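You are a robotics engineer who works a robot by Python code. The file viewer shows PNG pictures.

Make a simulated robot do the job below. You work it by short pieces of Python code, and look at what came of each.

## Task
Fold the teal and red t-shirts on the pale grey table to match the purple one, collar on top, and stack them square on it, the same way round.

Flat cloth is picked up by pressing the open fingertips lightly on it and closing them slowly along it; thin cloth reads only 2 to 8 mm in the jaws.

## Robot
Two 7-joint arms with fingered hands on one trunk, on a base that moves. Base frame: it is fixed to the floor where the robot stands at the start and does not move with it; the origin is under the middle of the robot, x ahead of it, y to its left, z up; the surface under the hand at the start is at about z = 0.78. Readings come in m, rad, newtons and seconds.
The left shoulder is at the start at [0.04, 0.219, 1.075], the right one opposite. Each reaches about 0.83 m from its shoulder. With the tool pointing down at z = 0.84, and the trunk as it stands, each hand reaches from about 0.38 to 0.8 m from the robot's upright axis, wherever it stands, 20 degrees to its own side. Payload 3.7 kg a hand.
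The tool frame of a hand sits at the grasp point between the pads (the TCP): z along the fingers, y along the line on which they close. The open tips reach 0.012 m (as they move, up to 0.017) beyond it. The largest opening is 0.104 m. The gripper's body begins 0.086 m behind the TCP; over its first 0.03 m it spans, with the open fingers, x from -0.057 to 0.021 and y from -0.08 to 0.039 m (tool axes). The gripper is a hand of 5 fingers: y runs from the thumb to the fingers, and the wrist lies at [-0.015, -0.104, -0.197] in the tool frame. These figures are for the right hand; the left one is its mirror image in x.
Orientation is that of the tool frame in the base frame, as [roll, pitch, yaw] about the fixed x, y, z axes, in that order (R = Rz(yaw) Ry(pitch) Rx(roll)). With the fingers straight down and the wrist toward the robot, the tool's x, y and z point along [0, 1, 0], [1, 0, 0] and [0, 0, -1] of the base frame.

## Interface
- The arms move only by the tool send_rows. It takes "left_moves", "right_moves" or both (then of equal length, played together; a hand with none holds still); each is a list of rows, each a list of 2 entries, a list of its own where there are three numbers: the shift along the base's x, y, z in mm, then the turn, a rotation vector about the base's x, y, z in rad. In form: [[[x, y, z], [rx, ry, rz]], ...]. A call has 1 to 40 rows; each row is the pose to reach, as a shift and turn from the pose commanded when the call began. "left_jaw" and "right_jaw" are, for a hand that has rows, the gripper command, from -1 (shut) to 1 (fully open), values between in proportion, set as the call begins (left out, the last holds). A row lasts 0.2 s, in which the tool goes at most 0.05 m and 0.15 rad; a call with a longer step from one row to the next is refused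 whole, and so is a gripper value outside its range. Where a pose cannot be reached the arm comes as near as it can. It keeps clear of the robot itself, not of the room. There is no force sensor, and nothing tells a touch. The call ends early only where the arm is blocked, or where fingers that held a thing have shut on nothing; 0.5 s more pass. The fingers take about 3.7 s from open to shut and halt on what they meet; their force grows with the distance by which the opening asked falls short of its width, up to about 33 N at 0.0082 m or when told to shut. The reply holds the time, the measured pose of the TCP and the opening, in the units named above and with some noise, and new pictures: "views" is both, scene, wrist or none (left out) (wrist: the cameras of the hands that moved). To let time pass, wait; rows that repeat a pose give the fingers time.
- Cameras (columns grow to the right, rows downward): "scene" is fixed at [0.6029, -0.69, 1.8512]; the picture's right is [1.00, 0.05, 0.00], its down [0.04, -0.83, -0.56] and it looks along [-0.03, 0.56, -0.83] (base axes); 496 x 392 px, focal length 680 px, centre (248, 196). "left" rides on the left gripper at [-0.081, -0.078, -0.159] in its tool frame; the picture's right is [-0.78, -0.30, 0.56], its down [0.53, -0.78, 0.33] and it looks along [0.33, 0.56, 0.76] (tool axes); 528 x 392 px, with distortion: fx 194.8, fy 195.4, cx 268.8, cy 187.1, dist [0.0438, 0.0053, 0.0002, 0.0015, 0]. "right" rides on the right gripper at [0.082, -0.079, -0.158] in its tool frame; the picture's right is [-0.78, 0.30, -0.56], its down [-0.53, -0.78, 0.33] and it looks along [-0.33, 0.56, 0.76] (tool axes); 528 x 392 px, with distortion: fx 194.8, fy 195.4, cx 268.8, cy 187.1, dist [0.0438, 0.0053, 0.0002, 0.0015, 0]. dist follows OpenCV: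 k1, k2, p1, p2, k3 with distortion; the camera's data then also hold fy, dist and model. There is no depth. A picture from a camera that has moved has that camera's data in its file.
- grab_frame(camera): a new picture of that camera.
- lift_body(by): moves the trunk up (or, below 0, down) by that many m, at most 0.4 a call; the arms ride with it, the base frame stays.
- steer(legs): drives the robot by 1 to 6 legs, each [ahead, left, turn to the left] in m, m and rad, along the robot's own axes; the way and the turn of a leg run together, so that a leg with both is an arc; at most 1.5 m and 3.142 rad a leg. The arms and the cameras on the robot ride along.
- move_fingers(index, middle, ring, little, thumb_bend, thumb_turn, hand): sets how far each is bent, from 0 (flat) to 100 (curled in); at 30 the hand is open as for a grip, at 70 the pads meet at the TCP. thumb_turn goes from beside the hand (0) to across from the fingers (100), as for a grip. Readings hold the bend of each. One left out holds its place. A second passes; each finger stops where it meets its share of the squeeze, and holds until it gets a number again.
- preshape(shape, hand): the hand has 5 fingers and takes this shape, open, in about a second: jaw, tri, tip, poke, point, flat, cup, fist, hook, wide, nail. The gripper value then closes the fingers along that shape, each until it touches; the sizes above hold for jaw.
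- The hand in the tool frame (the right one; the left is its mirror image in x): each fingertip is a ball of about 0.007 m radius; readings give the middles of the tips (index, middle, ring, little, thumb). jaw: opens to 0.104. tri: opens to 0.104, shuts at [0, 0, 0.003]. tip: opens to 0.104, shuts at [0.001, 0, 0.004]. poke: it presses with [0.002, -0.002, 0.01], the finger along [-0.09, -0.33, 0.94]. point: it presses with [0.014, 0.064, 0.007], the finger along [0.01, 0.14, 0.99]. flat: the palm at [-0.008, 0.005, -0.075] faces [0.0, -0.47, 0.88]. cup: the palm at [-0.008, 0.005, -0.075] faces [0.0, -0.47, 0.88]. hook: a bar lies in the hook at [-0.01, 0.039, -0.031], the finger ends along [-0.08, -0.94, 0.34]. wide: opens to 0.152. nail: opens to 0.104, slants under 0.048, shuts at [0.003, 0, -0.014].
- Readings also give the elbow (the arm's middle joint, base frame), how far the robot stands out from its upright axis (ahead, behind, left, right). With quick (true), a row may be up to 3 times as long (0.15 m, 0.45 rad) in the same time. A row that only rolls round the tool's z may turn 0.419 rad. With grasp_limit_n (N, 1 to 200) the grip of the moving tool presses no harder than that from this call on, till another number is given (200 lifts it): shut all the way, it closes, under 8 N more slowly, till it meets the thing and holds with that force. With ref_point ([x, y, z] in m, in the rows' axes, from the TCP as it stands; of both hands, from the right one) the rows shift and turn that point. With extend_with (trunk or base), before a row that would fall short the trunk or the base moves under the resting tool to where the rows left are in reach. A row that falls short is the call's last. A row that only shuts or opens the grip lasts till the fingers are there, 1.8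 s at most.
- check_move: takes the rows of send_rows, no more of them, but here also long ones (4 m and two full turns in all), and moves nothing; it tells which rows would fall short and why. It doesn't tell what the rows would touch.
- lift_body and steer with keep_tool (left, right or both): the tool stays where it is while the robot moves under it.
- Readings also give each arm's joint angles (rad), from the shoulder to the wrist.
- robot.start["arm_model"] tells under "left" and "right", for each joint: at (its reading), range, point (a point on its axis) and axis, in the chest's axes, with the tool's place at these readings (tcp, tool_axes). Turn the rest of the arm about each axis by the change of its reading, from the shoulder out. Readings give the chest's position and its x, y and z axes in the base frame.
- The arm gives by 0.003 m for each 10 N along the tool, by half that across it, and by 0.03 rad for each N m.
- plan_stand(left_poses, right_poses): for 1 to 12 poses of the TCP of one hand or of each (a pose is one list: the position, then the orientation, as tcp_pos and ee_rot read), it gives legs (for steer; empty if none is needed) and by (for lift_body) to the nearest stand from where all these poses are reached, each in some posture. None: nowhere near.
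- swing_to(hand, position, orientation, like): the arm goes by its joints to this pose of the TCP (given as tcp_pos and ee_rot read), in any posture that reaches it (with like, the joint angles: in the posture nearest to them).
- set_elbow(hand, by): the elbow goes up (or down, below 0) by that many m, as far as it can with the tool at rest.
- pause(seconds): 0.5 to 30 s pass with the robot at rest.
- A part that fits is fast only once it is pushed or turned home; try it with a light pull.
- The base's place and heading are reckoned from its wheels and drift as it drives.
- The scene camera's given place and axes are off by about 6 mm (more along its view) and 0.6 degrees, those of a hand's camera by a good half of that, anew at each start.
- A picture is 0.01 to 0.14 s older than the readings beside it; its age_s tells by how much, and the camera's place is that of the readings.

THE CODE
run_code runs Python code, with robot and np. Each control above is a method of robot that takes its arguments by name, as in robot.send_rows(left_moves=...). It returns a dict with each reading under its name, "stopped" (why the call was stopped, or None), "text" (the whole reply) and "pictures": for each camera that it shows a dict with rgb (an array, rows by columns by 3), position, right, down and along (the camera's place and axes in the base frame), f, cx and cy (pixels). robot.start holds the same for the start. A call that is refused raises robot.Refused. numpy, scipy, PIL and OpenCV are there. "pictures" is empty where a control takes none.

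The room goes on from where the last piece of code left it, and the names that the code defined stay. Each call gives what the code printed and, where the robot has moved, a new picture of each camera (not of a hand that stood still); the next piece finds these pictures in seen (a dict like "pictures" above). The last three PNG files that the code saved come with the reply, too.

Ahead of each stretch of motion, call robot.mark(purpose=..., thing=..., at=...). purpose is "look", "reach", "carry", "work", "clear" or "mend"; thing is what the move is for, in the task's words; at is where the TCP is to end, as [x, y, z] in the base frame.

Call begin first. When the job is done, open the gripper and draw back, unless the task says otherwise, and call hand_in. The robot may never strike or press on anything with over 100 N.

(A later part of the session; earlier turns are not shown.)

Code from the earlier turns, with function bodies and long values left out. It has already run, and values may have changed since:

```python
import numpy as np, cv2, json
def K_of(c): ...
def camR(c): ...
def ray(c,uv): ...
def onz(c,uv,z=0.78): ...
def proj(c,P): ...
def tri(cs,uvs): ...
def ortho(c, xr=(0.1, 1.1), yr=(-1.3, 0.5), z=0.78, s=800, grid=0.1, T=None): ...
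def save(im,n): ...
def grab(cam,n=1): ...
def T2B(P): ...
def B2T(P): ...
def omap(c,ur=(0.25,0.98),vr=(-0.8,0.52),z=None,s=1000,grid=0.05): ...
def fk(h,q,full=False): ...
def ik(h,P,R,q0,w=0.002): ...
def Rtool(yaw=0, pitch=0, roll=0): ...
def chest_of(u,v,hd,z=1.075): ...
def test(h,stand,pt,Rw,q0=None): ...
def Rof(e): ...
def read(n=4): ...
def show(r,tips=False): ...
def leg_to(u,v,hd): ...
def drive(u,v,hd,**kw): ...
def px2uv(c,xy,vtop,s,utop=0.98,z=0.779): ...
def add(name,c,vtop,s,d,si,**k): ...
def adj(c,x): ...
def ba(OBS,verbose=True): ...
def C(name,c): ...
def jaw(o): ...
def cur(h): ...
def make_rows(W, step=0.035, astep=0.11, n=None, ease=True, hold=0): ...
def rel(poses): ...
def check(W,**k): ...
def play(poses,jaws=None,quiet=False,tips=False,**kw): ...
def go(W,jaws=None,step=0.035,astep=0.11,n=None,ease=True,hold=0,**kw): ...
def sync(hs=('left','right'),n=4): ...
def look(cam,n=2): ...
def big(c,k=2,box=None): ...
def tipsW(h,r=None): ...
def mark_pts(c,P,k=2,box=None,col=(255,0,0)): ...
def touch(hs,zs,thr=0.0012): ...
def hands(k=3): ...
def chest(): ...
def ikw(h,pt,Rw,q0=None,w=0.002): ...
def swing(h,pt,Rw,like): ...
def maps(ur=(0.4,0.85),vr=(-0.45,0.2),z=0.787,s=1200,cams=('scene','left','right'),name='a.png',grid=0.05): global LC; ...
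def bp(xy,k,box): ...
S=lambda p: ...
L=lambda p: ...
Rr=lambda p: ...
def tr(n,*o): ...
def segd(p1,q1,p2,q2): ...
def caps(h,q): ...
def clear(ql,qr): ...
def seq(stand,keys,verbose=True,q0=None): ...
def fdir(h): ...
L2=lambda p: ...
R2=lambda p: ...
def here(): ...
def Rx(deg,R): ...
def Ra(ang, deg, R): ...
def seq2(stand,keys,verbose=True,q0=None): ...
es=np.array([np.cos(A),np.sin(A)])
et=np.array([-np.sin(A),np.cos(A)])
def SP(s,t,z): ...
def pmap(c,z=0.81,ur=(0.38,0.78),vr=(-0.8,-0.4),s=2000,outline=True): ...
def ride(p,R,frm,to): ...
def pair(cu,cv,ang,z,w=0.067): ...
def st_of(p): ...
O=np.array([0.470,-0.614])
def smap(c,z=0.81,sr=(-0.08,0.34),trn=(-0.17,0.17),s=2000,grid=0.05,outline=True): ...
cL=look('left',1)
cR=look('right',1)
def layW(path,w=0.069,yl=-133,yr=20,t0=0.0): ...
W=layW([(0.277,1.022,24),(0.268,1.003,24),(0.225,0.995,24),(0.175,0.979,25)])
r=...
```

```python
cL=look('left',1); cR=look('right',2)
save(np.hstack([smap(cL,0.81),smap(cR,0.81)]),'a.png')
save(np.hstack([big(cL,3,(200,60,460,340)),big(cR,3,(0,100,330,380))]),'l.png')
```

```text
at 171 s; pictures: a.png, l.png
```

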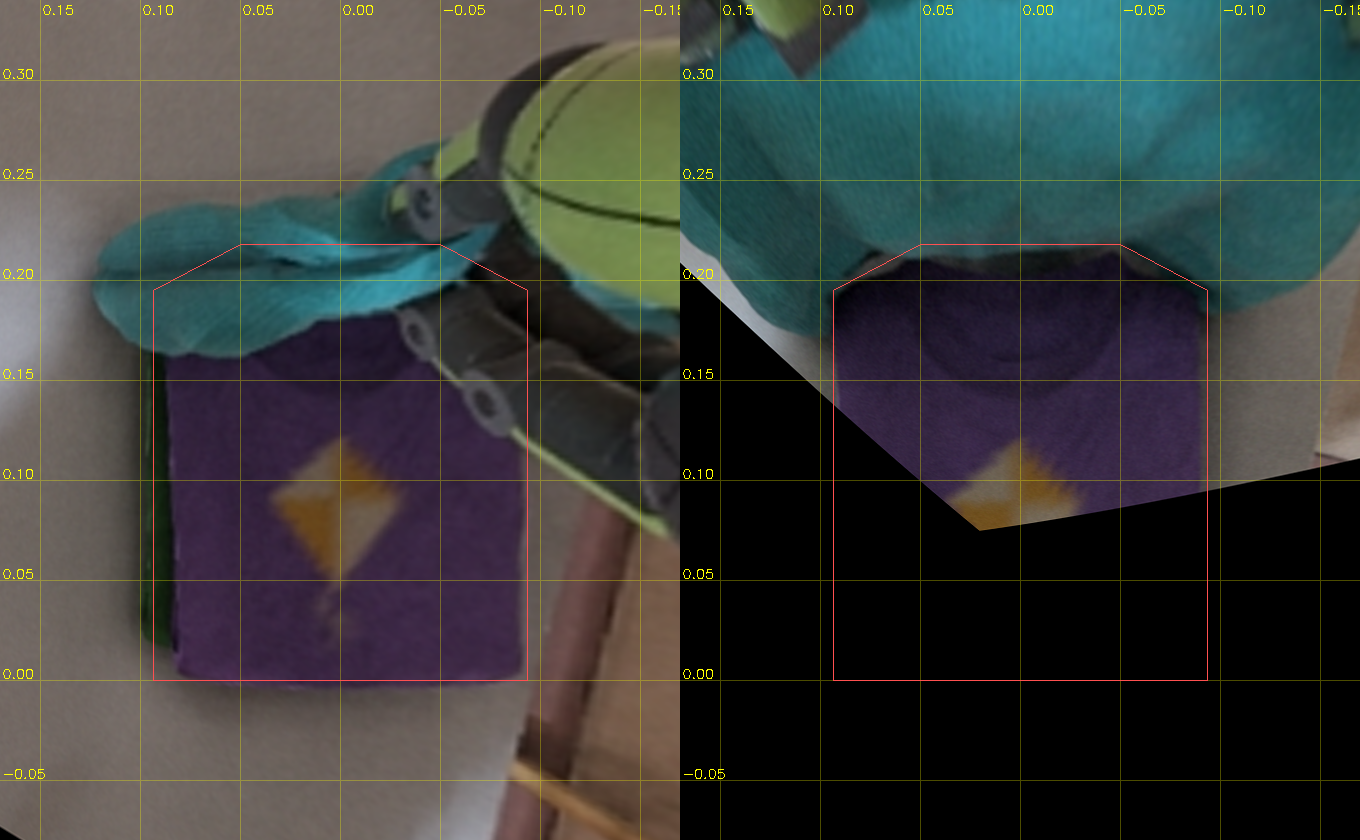

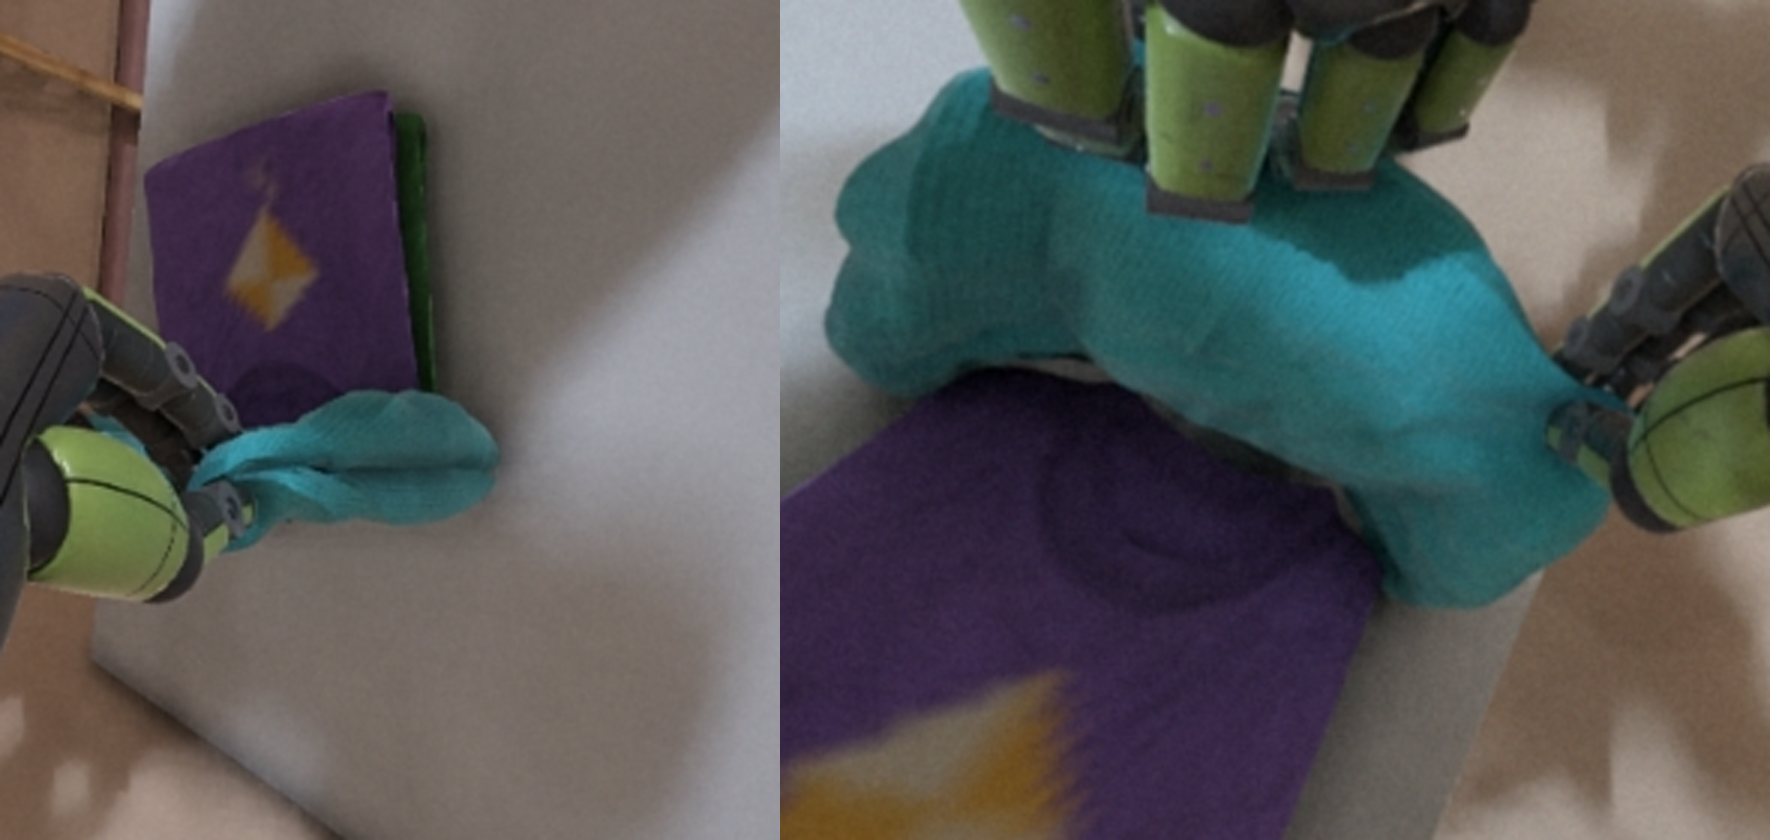

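```python
W=layW([(0.12,0.948,27),(0.075,0.908,30),(0.05,0.878,33)],w=0.069,t0=-0.002)
r=check(W,step=0.014,astep=0.07)
if 'every row' in r['text']:
    r=go(W,step=0.014,astep=0.07)
```

```text
15 rows: every row is in reach
left fingertips at the last pose, as now bent (base frame): [[0.337, -0.644, 0.868], [0.345, -0.658, 0.873], [0.356, -0.67, 0.886], [0.354, -0.684, 0.899], [0.351, -0.642, 0.879]]
right fingertips at the last pose, as now bent (base frame): [[0.349, -0.778, 0.875], [0.352, -0.796, 0.875], [0.348, -0.812, 0.879], [0.344, -0.826, 0.891], [0.335, -0.786, 0.869]]
t 174.8 stopped None
  left T [ 0.5009 -0.5357  0.8783] err mm [0.2 0.5 0.3] rot err [-0.001  0.001 -0.003] open 0.0017 q [ 1.42  0.23 -1.35  1.82  1.3  -1.51 -0.57]
  right T [ 0.5366 -0.667   0.8781] err mm [-0.2  2.4  0.1] rot err [ 0.003 -0.001  0.002] open 0.0 q [ 1.06  1.19 -1.32  2.18  0.4  -0.44  0.92]
  base T [ 0.112 -0.382] -17.1 chest z 1.0787
at 175 s; pictures: scene, right, left
```

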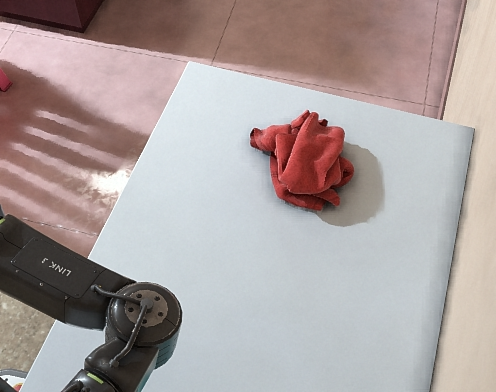

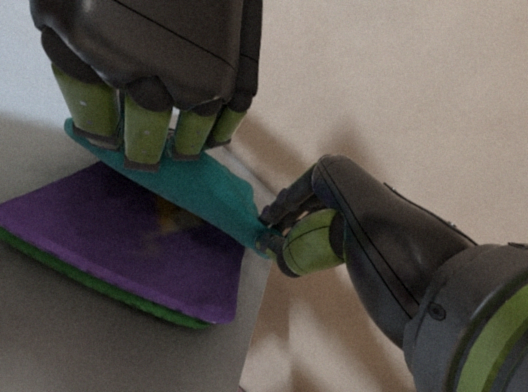

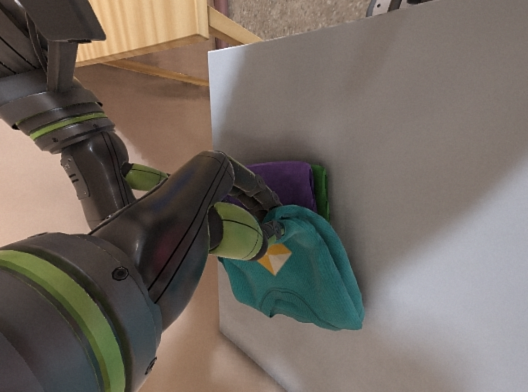

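```python
cL=look('left',2); cR=look('right',3)
save(np.hstack([smap(cL,0.82),smap(cR,0.82)]),'a.png')
save(np.hstack([big(cL,3,(200,60,460,340)),big(cR,3,(0,100,330,380))]),'l.png')
```

```text
at 175 s; pictures: a.png, l.png
```

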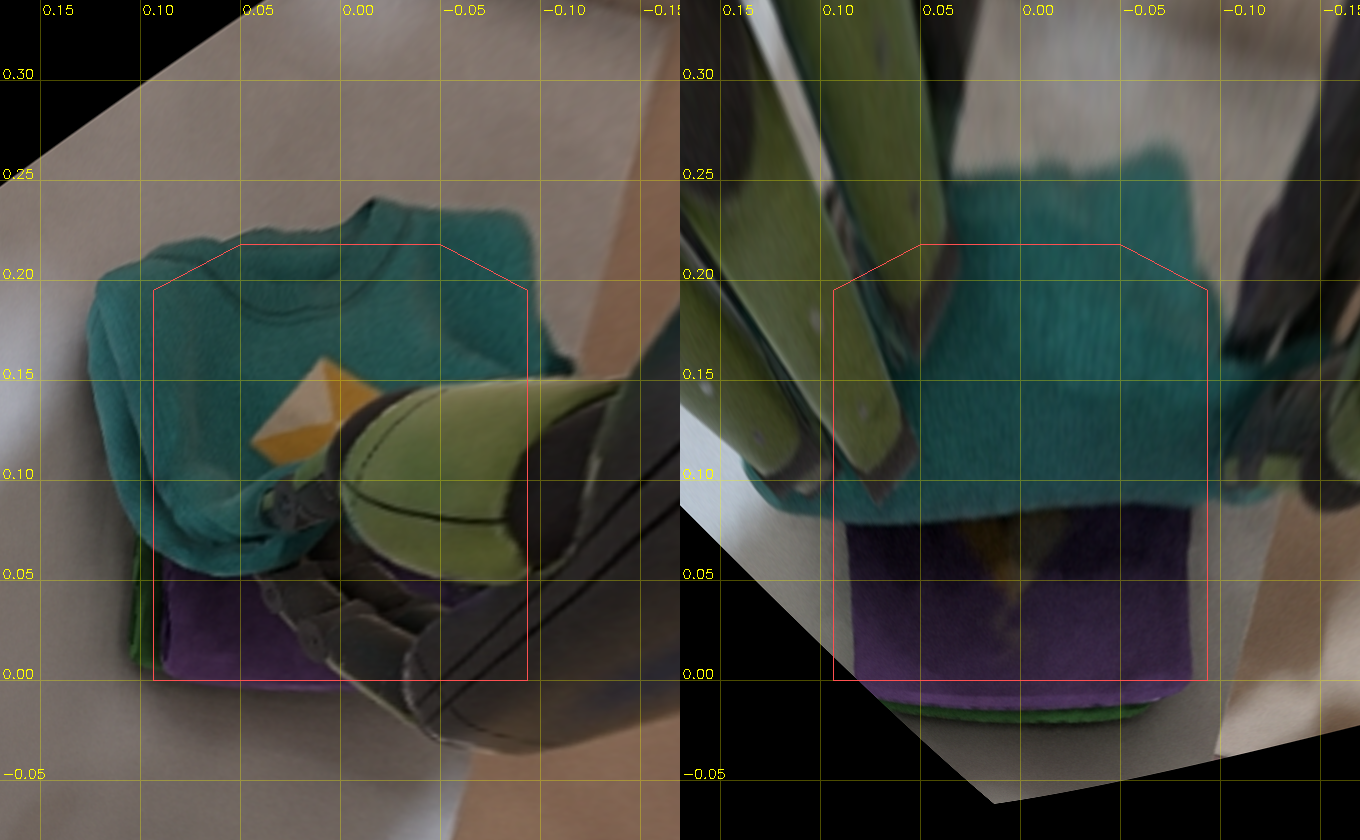

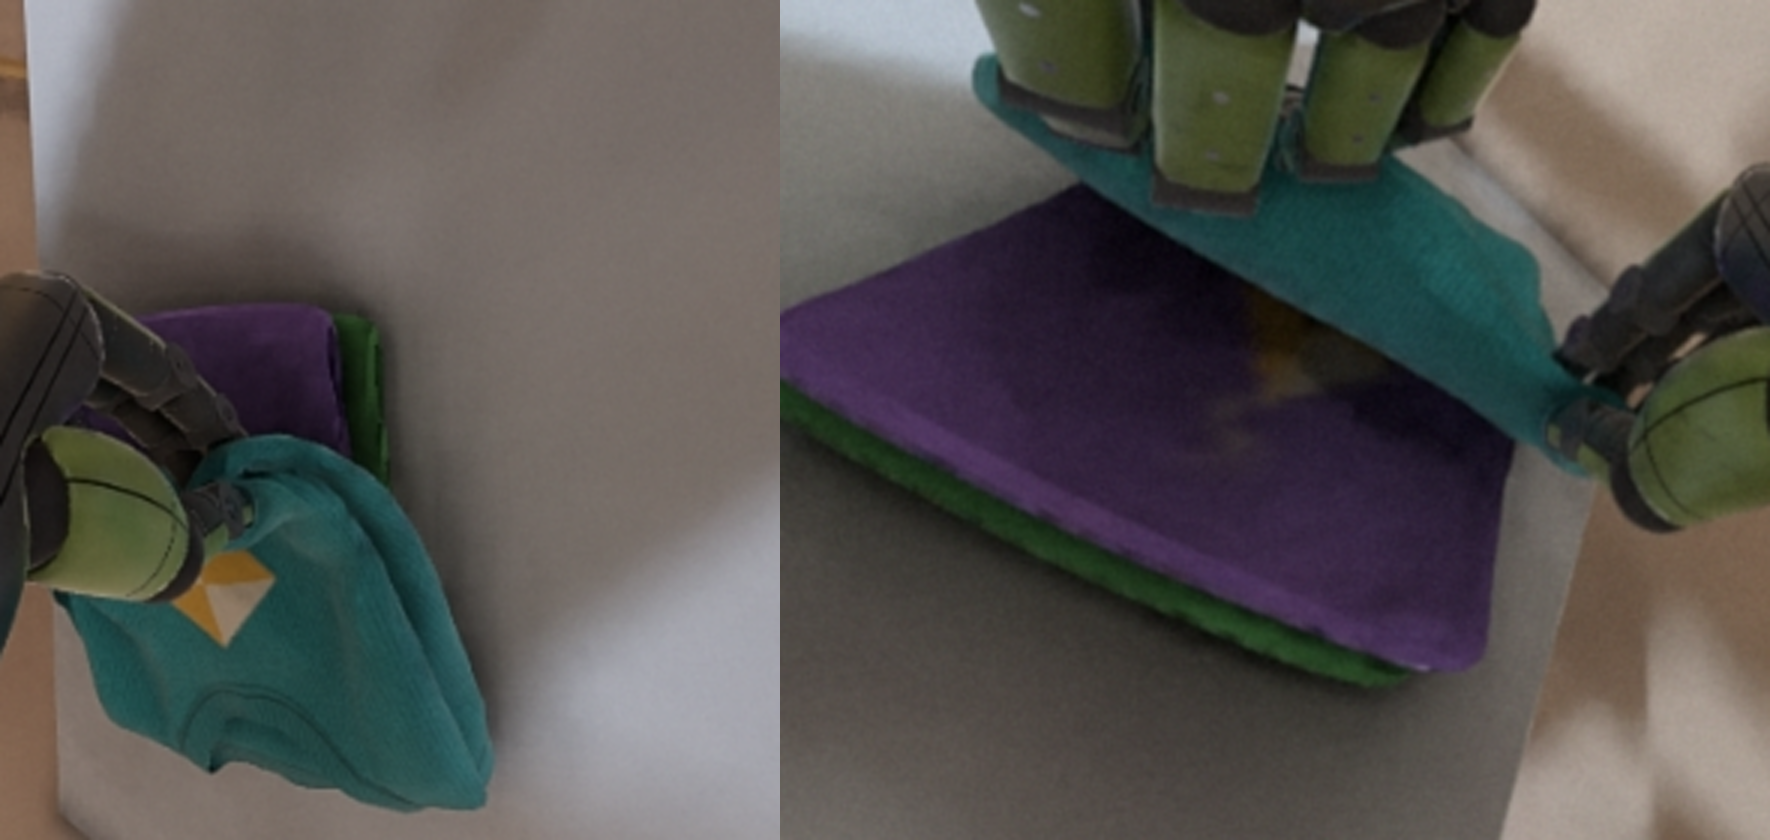

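```python
cL0,cR0=cL,cR
W=layW([(0.035,0.861,36),(0.022,0.851,38)],w=0.069,t0=-0.004)
r=check(W,step=0.008,astep=0.05)
if 'every row' in r['text']:
    r=go(W,step=0.008,astep=0.05)
```

```text
7 rows: every row is in reach
left fingertips at the last pose, as now bent (base frame): [[0.31, -0.646, 0.84], [0.318, -0.66, 0.846], [0.327, -0.672, 0.86], [0.324, -0.686, 0.873], [0.322, -0.644, 0.853]]
right fingertips at the last pose, as now bent (base frame): [[0.322, -0.78, 0.849], [0.324, -0.798, 0.848], [0.32, -0.814, 0.853], [0.315, -0.828, 0.864], [0.308, -0.788, 0.841]]
t 176.6 stopped None
  left T [ 0.4745 -0.5455  0.8513] err mm [0.4 0.  0.3] rot err [ 0.    -0.004 -0.003] open 0.0017 q [ 1.41  0.16 -1.46  1.88  1.17 -1.51 -0.44]
  right T [ 0.5098 -0.6763  0.8512] err mm [-0.6  2.4  0.2] rot err [-0.001  0.     0.003] open 0.0 q [ 0.7   1.25 -1.1   2.21 -0.02 -0.32  1.17]
  base T [ 0.112 -0.382] -17.1 chest z 1.0788
at 177 s; pictures: scene, right, left
```

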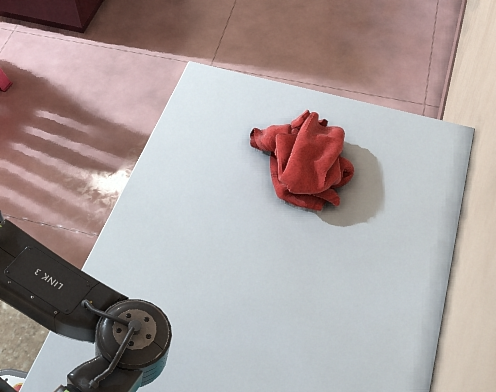

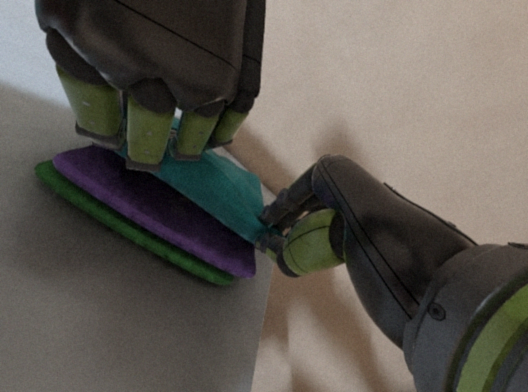

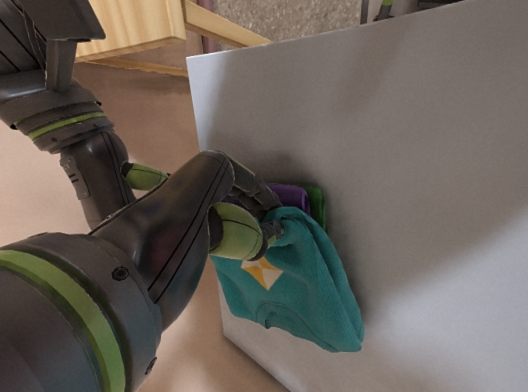

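```python
cL=look('left',2); cR=look('right',3)
save(np.hstack([smap(cL,0.825),smap(cR,0.825)]),'a.png')
save(np.hstack([big(cL,4,(200,140,420,360)),big(cR,3,(0,100,330,393))[:880] if False else cv2.copyMakeBorder(big(cR,3,(0,100,330,392)),0,4,0,0,0)]),'l.png')
print(st_of(B2T(cL['position'])),st_of(B2T(cR['position'])))
for h in ['left','right']: print(h,[st_of(p) for p in B2T(tipsW(h))])
```

```text
[-0.056  0.174  0.993] [-0.141  0.005  0.927]
left [array([0.015, 0.066, 0.84 ]), array([0.023, 0.051, 0.846]), array([0.032, 0.04 , 0.861]), array([0.029, 0.026, 0.873]), array([0.028, 0.069, 0.853])]
right [array([ 0.026, -0.063,  0.85 ]), array([ 0.028, -0.082,  0.849]), array([ 0.024, -0.098,  0.853]), array([ 0.02 , -0.113,  0.864]), array([ 0.013, -0.073,  0.841])]
at 177 s; pictures: a.png, l.png
```

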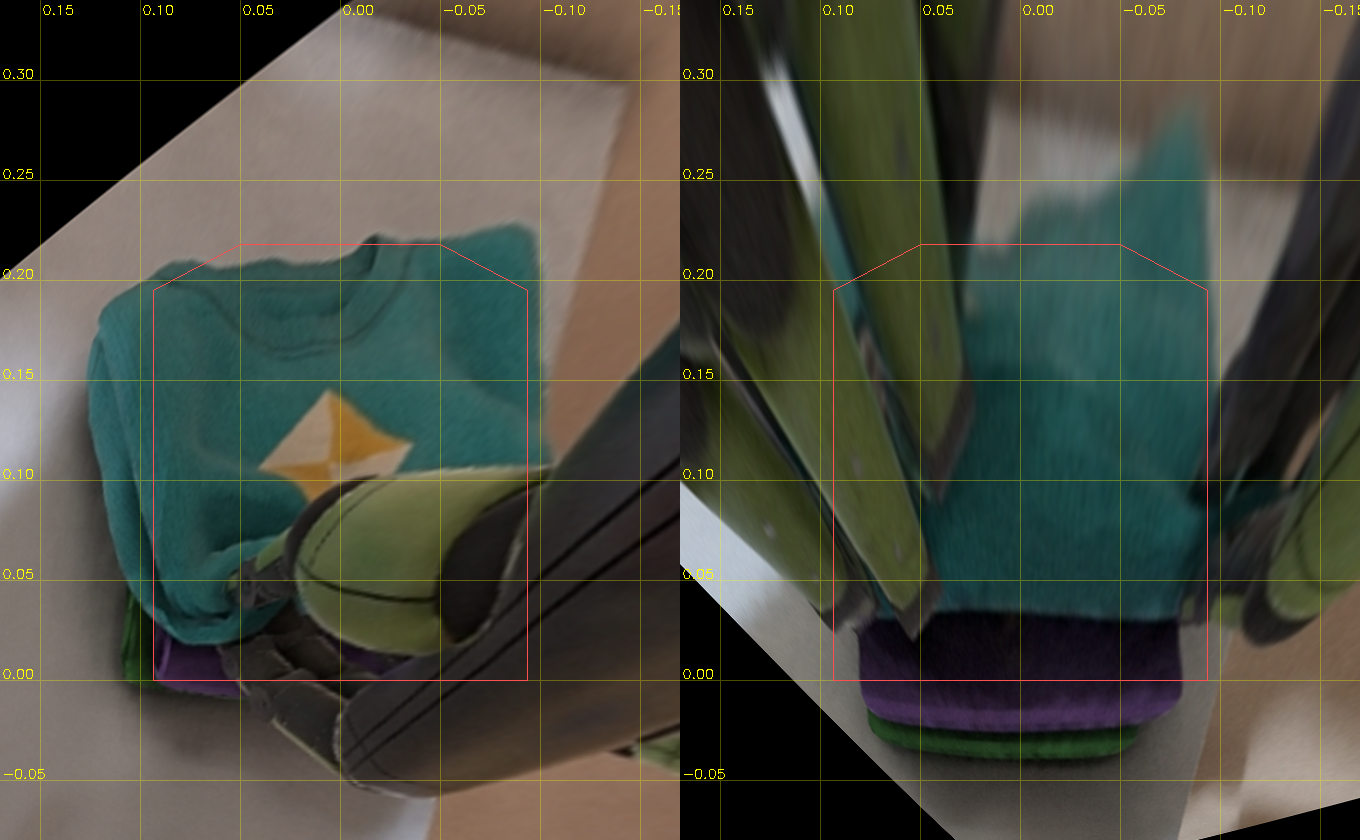

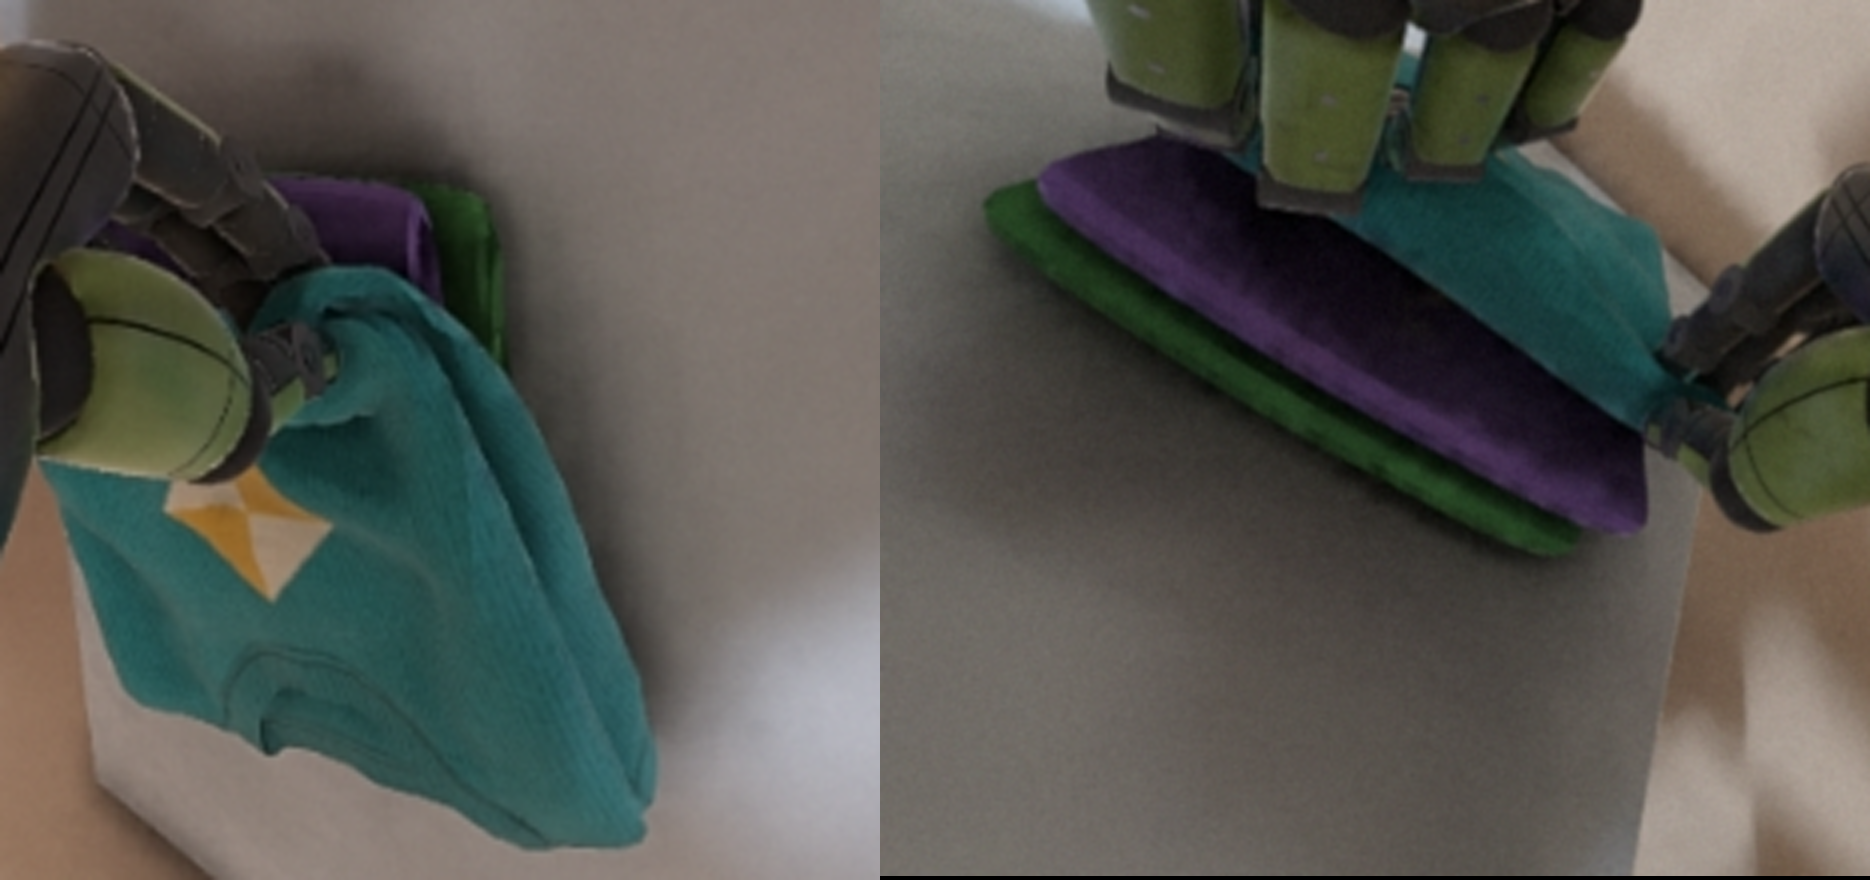

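```python
bL=(200,140,420,360); bR=(0,100,330,392)
P=tr('r shoulder',(cL,bp((130,700),4,bL)),(cR,bp((1650-880,225),3,bR))); print(st_of(P))
P=tr('purple NL',(cL,bp((420,200),4,bL)),(cR,bp((1040-880,178),3,bR))); print(st_of(P))
P=tr('green NL',(cL,bp((490,200),4,bL)),(cR,bp((987-880,205),3,bR))); print(st_of(P))
def lay2(path,w=0.069,yl=-133,yr=20,rot=0):
    # path: s,z,tilt,t0,ds,dz  (left gets +ds,-dz ; right -ds,+dz)
    return {'left':[(SP(s+ds,t0+w,z-dz),Ra(15+rot,tl,Rtool(yl+rot,0))) for s,z,tl,t0,ds,dz in path],'right':[(SP(s-ds,t0-w,z+dz),Ra(15+rot,tl,Rtool(yr+rot,0))) for s,z,tl,t0,ds,dz in path]}
W=lay2([(0.06,0.885,33,-0.008,0.005,0.003),(0.105,0.93,29,-0.016,0.007,0.007),(0.14,0.96,27,-0.022,0.006,0.009)],w=0.068)
r=check(W,step=0.016,astep=0.07)
```

```text
r shoulder [ 0.676 -0.625  0.845] [1.1 1.1]
[ 0.196 -0.065  0.845]
purple NL [ 0.452 -0.53   0.812] [0.4 0.4]
[0.004 0.086 0.812]
green NL [ 0.457 -0.518  0.791] [0.1 0.1]
[0.012 0.096 0.791]
14 rows: every row is in reach
left fingertips at the last pose, as now bent (base frame): [[0.432, -0.665, 0.942], [0.441, -0.679, 0.946], [0.453, -0.69, 0.958], [0.452, -0.705, 0.971], [0.447, -0.662, 0.952]]
right fingertips at the last pose, as now bent (base frame): [[0.434, -0.795, 0.967], [0.435, -0.814, 0.965], [0.432, -0.83, 0.97], [0.43, -0.845, 0.982], [0.419, -0.805, 0.961]]
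at 177 s; pictures: scene
```

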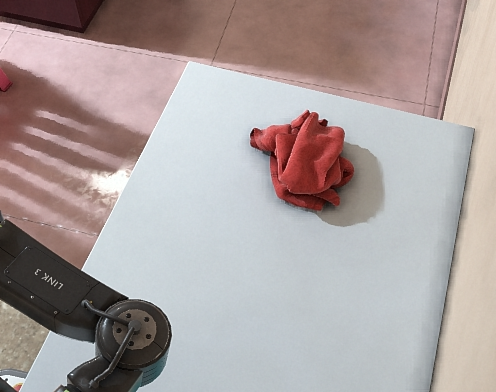

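```python
W=lay2([(0.065,0.885,33,-0.010,0.002,0.001),(0.115,0.933,29,-0.022,0.003,0.003),(0.155,0.968,27,-0.034,0.003,0.004)],w=0.068)
r=check(W,step=0.018,astep=0.07)
if 'every row' in r['text']: r=go(W,step=0.018,astep=0.07)
```

```text
13 rows: every row is in reach
left fingertips at the last pose, as now bent (base frame): [[0.444, -0.677, 0.955], [0.453, -0.691, 0.959], [0.465, -0.702, 0.971], [0.464, -0.717, 0.984], [0.459, -0.674, 0.965]]
right fingertips at the last pose, as now bent (base frame): [[0.452, -0.807, 0.97], [0.453, -0.826, 0.968], [0.45, -0.842, 0.973], [0.448, -0.857, 0.985], [0.437, -0.817, 0.964]]
t 179.6 stopped None
  left T [ 0.6131 -0.5396  0.9645] err mm [-0.4  0.2  0.5] rot err [ 0.002 -0.003 -0.005] open 0.0017 q [ 1.57  0.2  -1.2   1.31  1.53 -1.59 -1.  ]
  right T [ 0.6432 -0.6706  0.9715] err mm [-0.3  2.  -0.5] rot err [ 0.    -0.002 -0.001] open 0.0 q [ 1.59  0.9  -1.52  1.8   1.12 -0.58  0.48]
  base T [ 0.112 -0.382] -17.1 chest z 1.0785
at 180 s; pictures: scene, right, left
```

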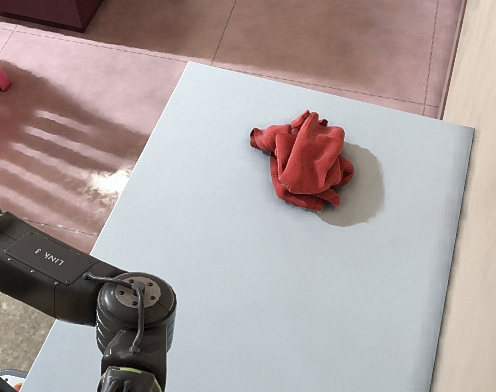

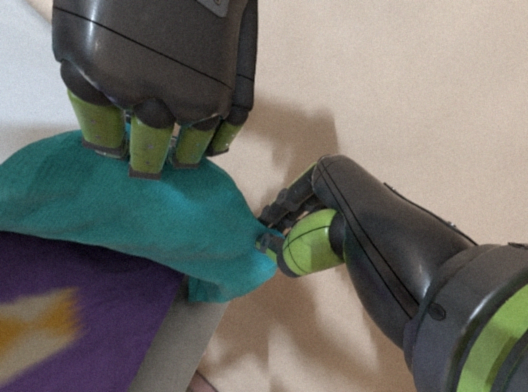

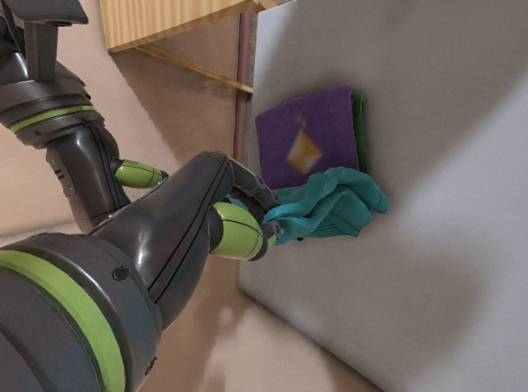

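```python
cL=look('left',2); cR=look('right',3)
save(np.hstack([smap(cL,0.815),smap(cR,0.815)]),'a.png')
save(np.hstack([big(cL,3,(200,60,460,340)),big(cR,3,(0,100,330,380))]),'l.png')
print(st_of(B2T(cL['position'])),st_of(B2T(cR['position'])))
```

```text
[0.108 0.144 1.119] [ 0.006 -0.024  1.076]
at 180 s; pictures: a.png, l.png
```

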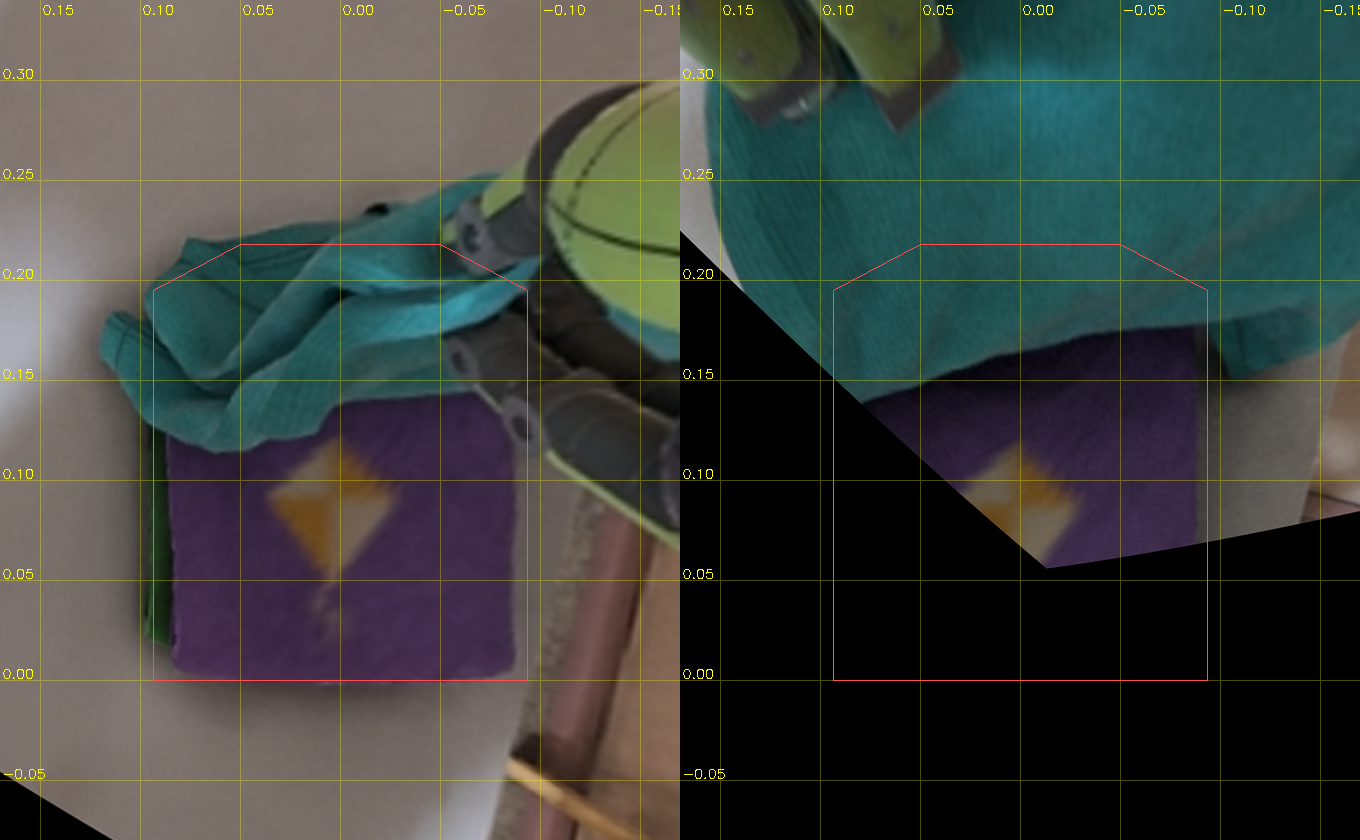

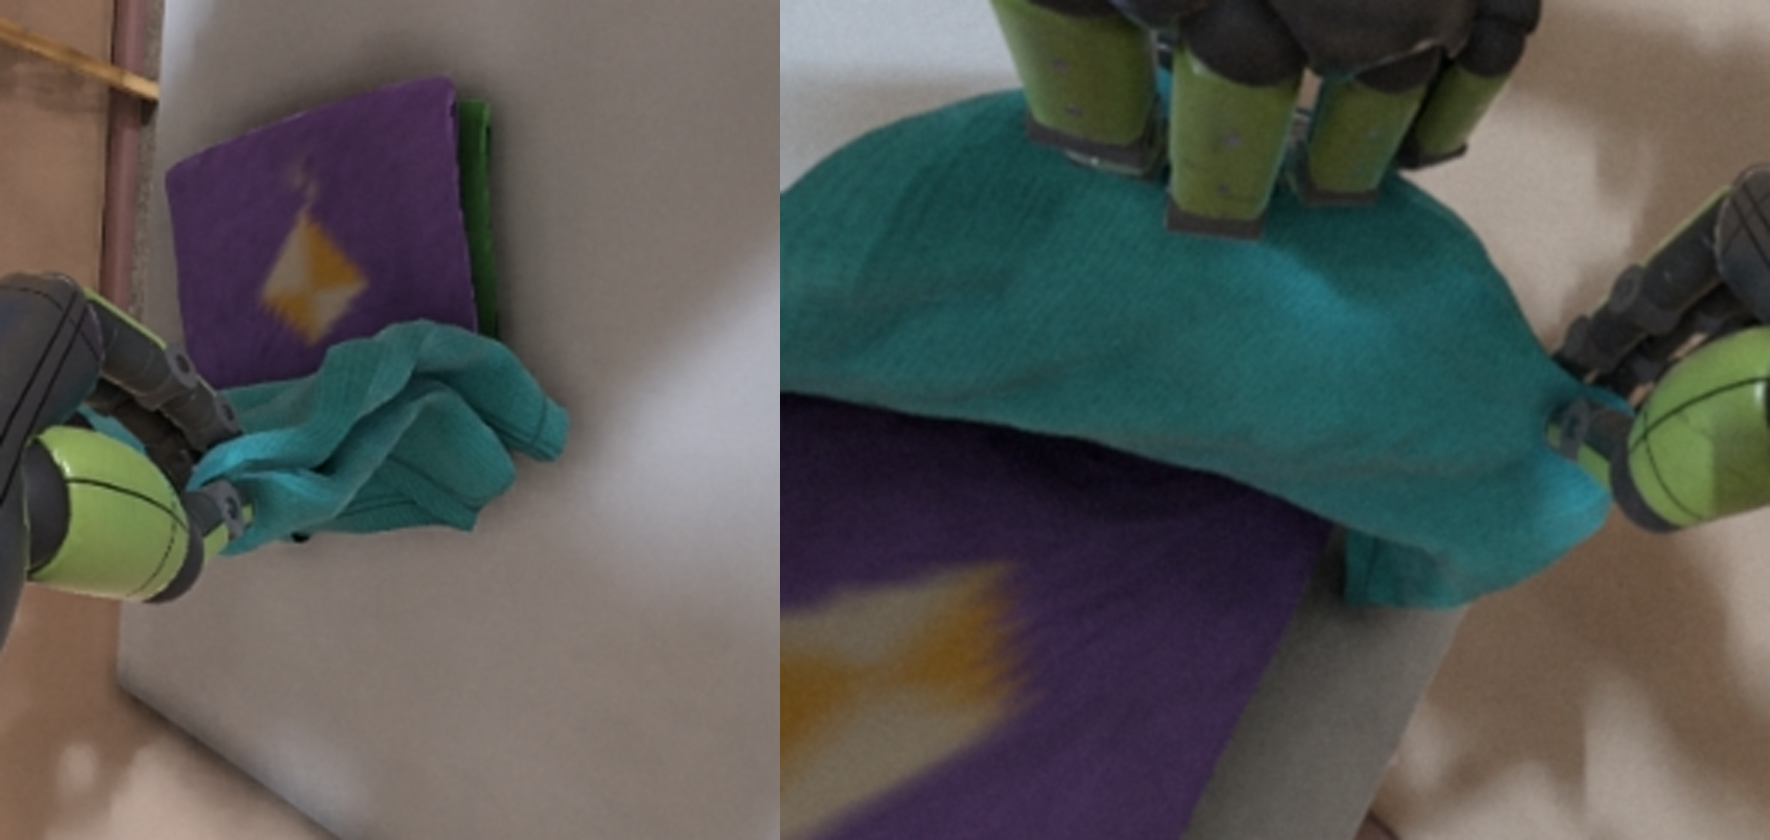

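```python
robot.mark(purpose='mend',thing='teal t-shirt',at=T2B(SP(0.025,0.065,0.851)).tolist())
W=lay2([(0.205,1.015,25,-0.026,0,0),(0.26,1.032,24,-0.016,0,0),(0.277,1.022,24,-0.014,0,0),(0.27,1.006,24,-0.014,0,0)],w=0.069)
r=check(W,step=0.014,astep=0.07)
if 'every row' in r['text']: r=go(W,step=0.014,astep=0.07)
```

```text
15 rows: every row is in reach
left fingertips at the last pose, as now bent (base frame): [[0.556, -0.655, 0.997], [0.565, -0.669, 1.001], [0.578, -0.68, 1.013], [0.577, -0.695, 1.026], [0.571, -0.653, 1.006]]
right fingertips at the last pose, as now bent (base frame): [[0.569, -0.789, 1.003], [0.571, -0.807, 1.002], [0.568, -0.823, 1.007], [0.566, -0.838, 1.019], [0.554, -0.797, 0.999]]
t 183.3 stopped None
  left T [ 0.7165 -0.4898  1.0061] err mm [0.3 0.4 0.1] rot err [ 0.002 -0.002 -0.003] open 0.0017 q [ 1.68  0.14 -1.13  0.76  1.57 -1.71 -1.44]
  right T [ 0.7525 -0.6216  1.0062] err mm [0.2 1.7 0.2] rot err [-0.006 -0.002  0.001] open 0.0 q [ 1.68  0.48 -1.54  1.27  1.38 -0.64  0.24]
  base T [ 0.112 -0.382] -17.1 chest z 1.0784
at 183 s; pictures: scene, right, left
```

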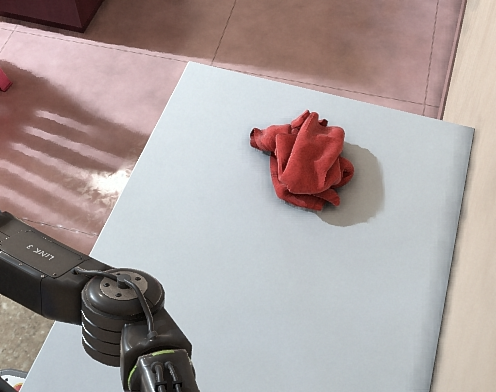

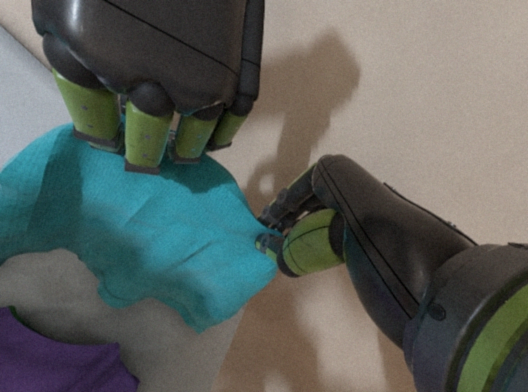

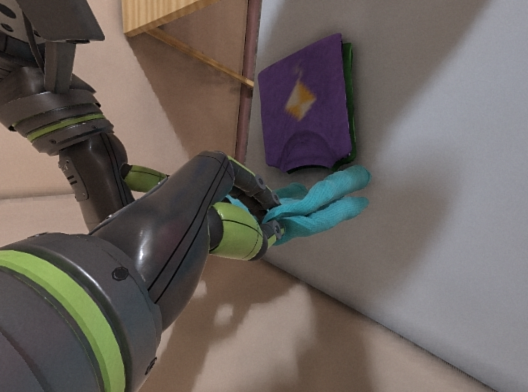

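```python
cL=look('left',1); cR=look('right',1)
save(np.hstack([smap(cL,0.80),smap(cR,0.80)]),'a.png')
save(np.hstack([big(cL,3,(200,60,460,340)),big(cR,3,(0,100,330,380))]),'l.png')
print(st_of(B2T(cL['position'])),st_of(B2T(cR['position'])))
```

```text
[0.229 0.165 1.163] [ 0.131 -0.005  1.118]
at 185 s; pictures: a.png, l.png
```

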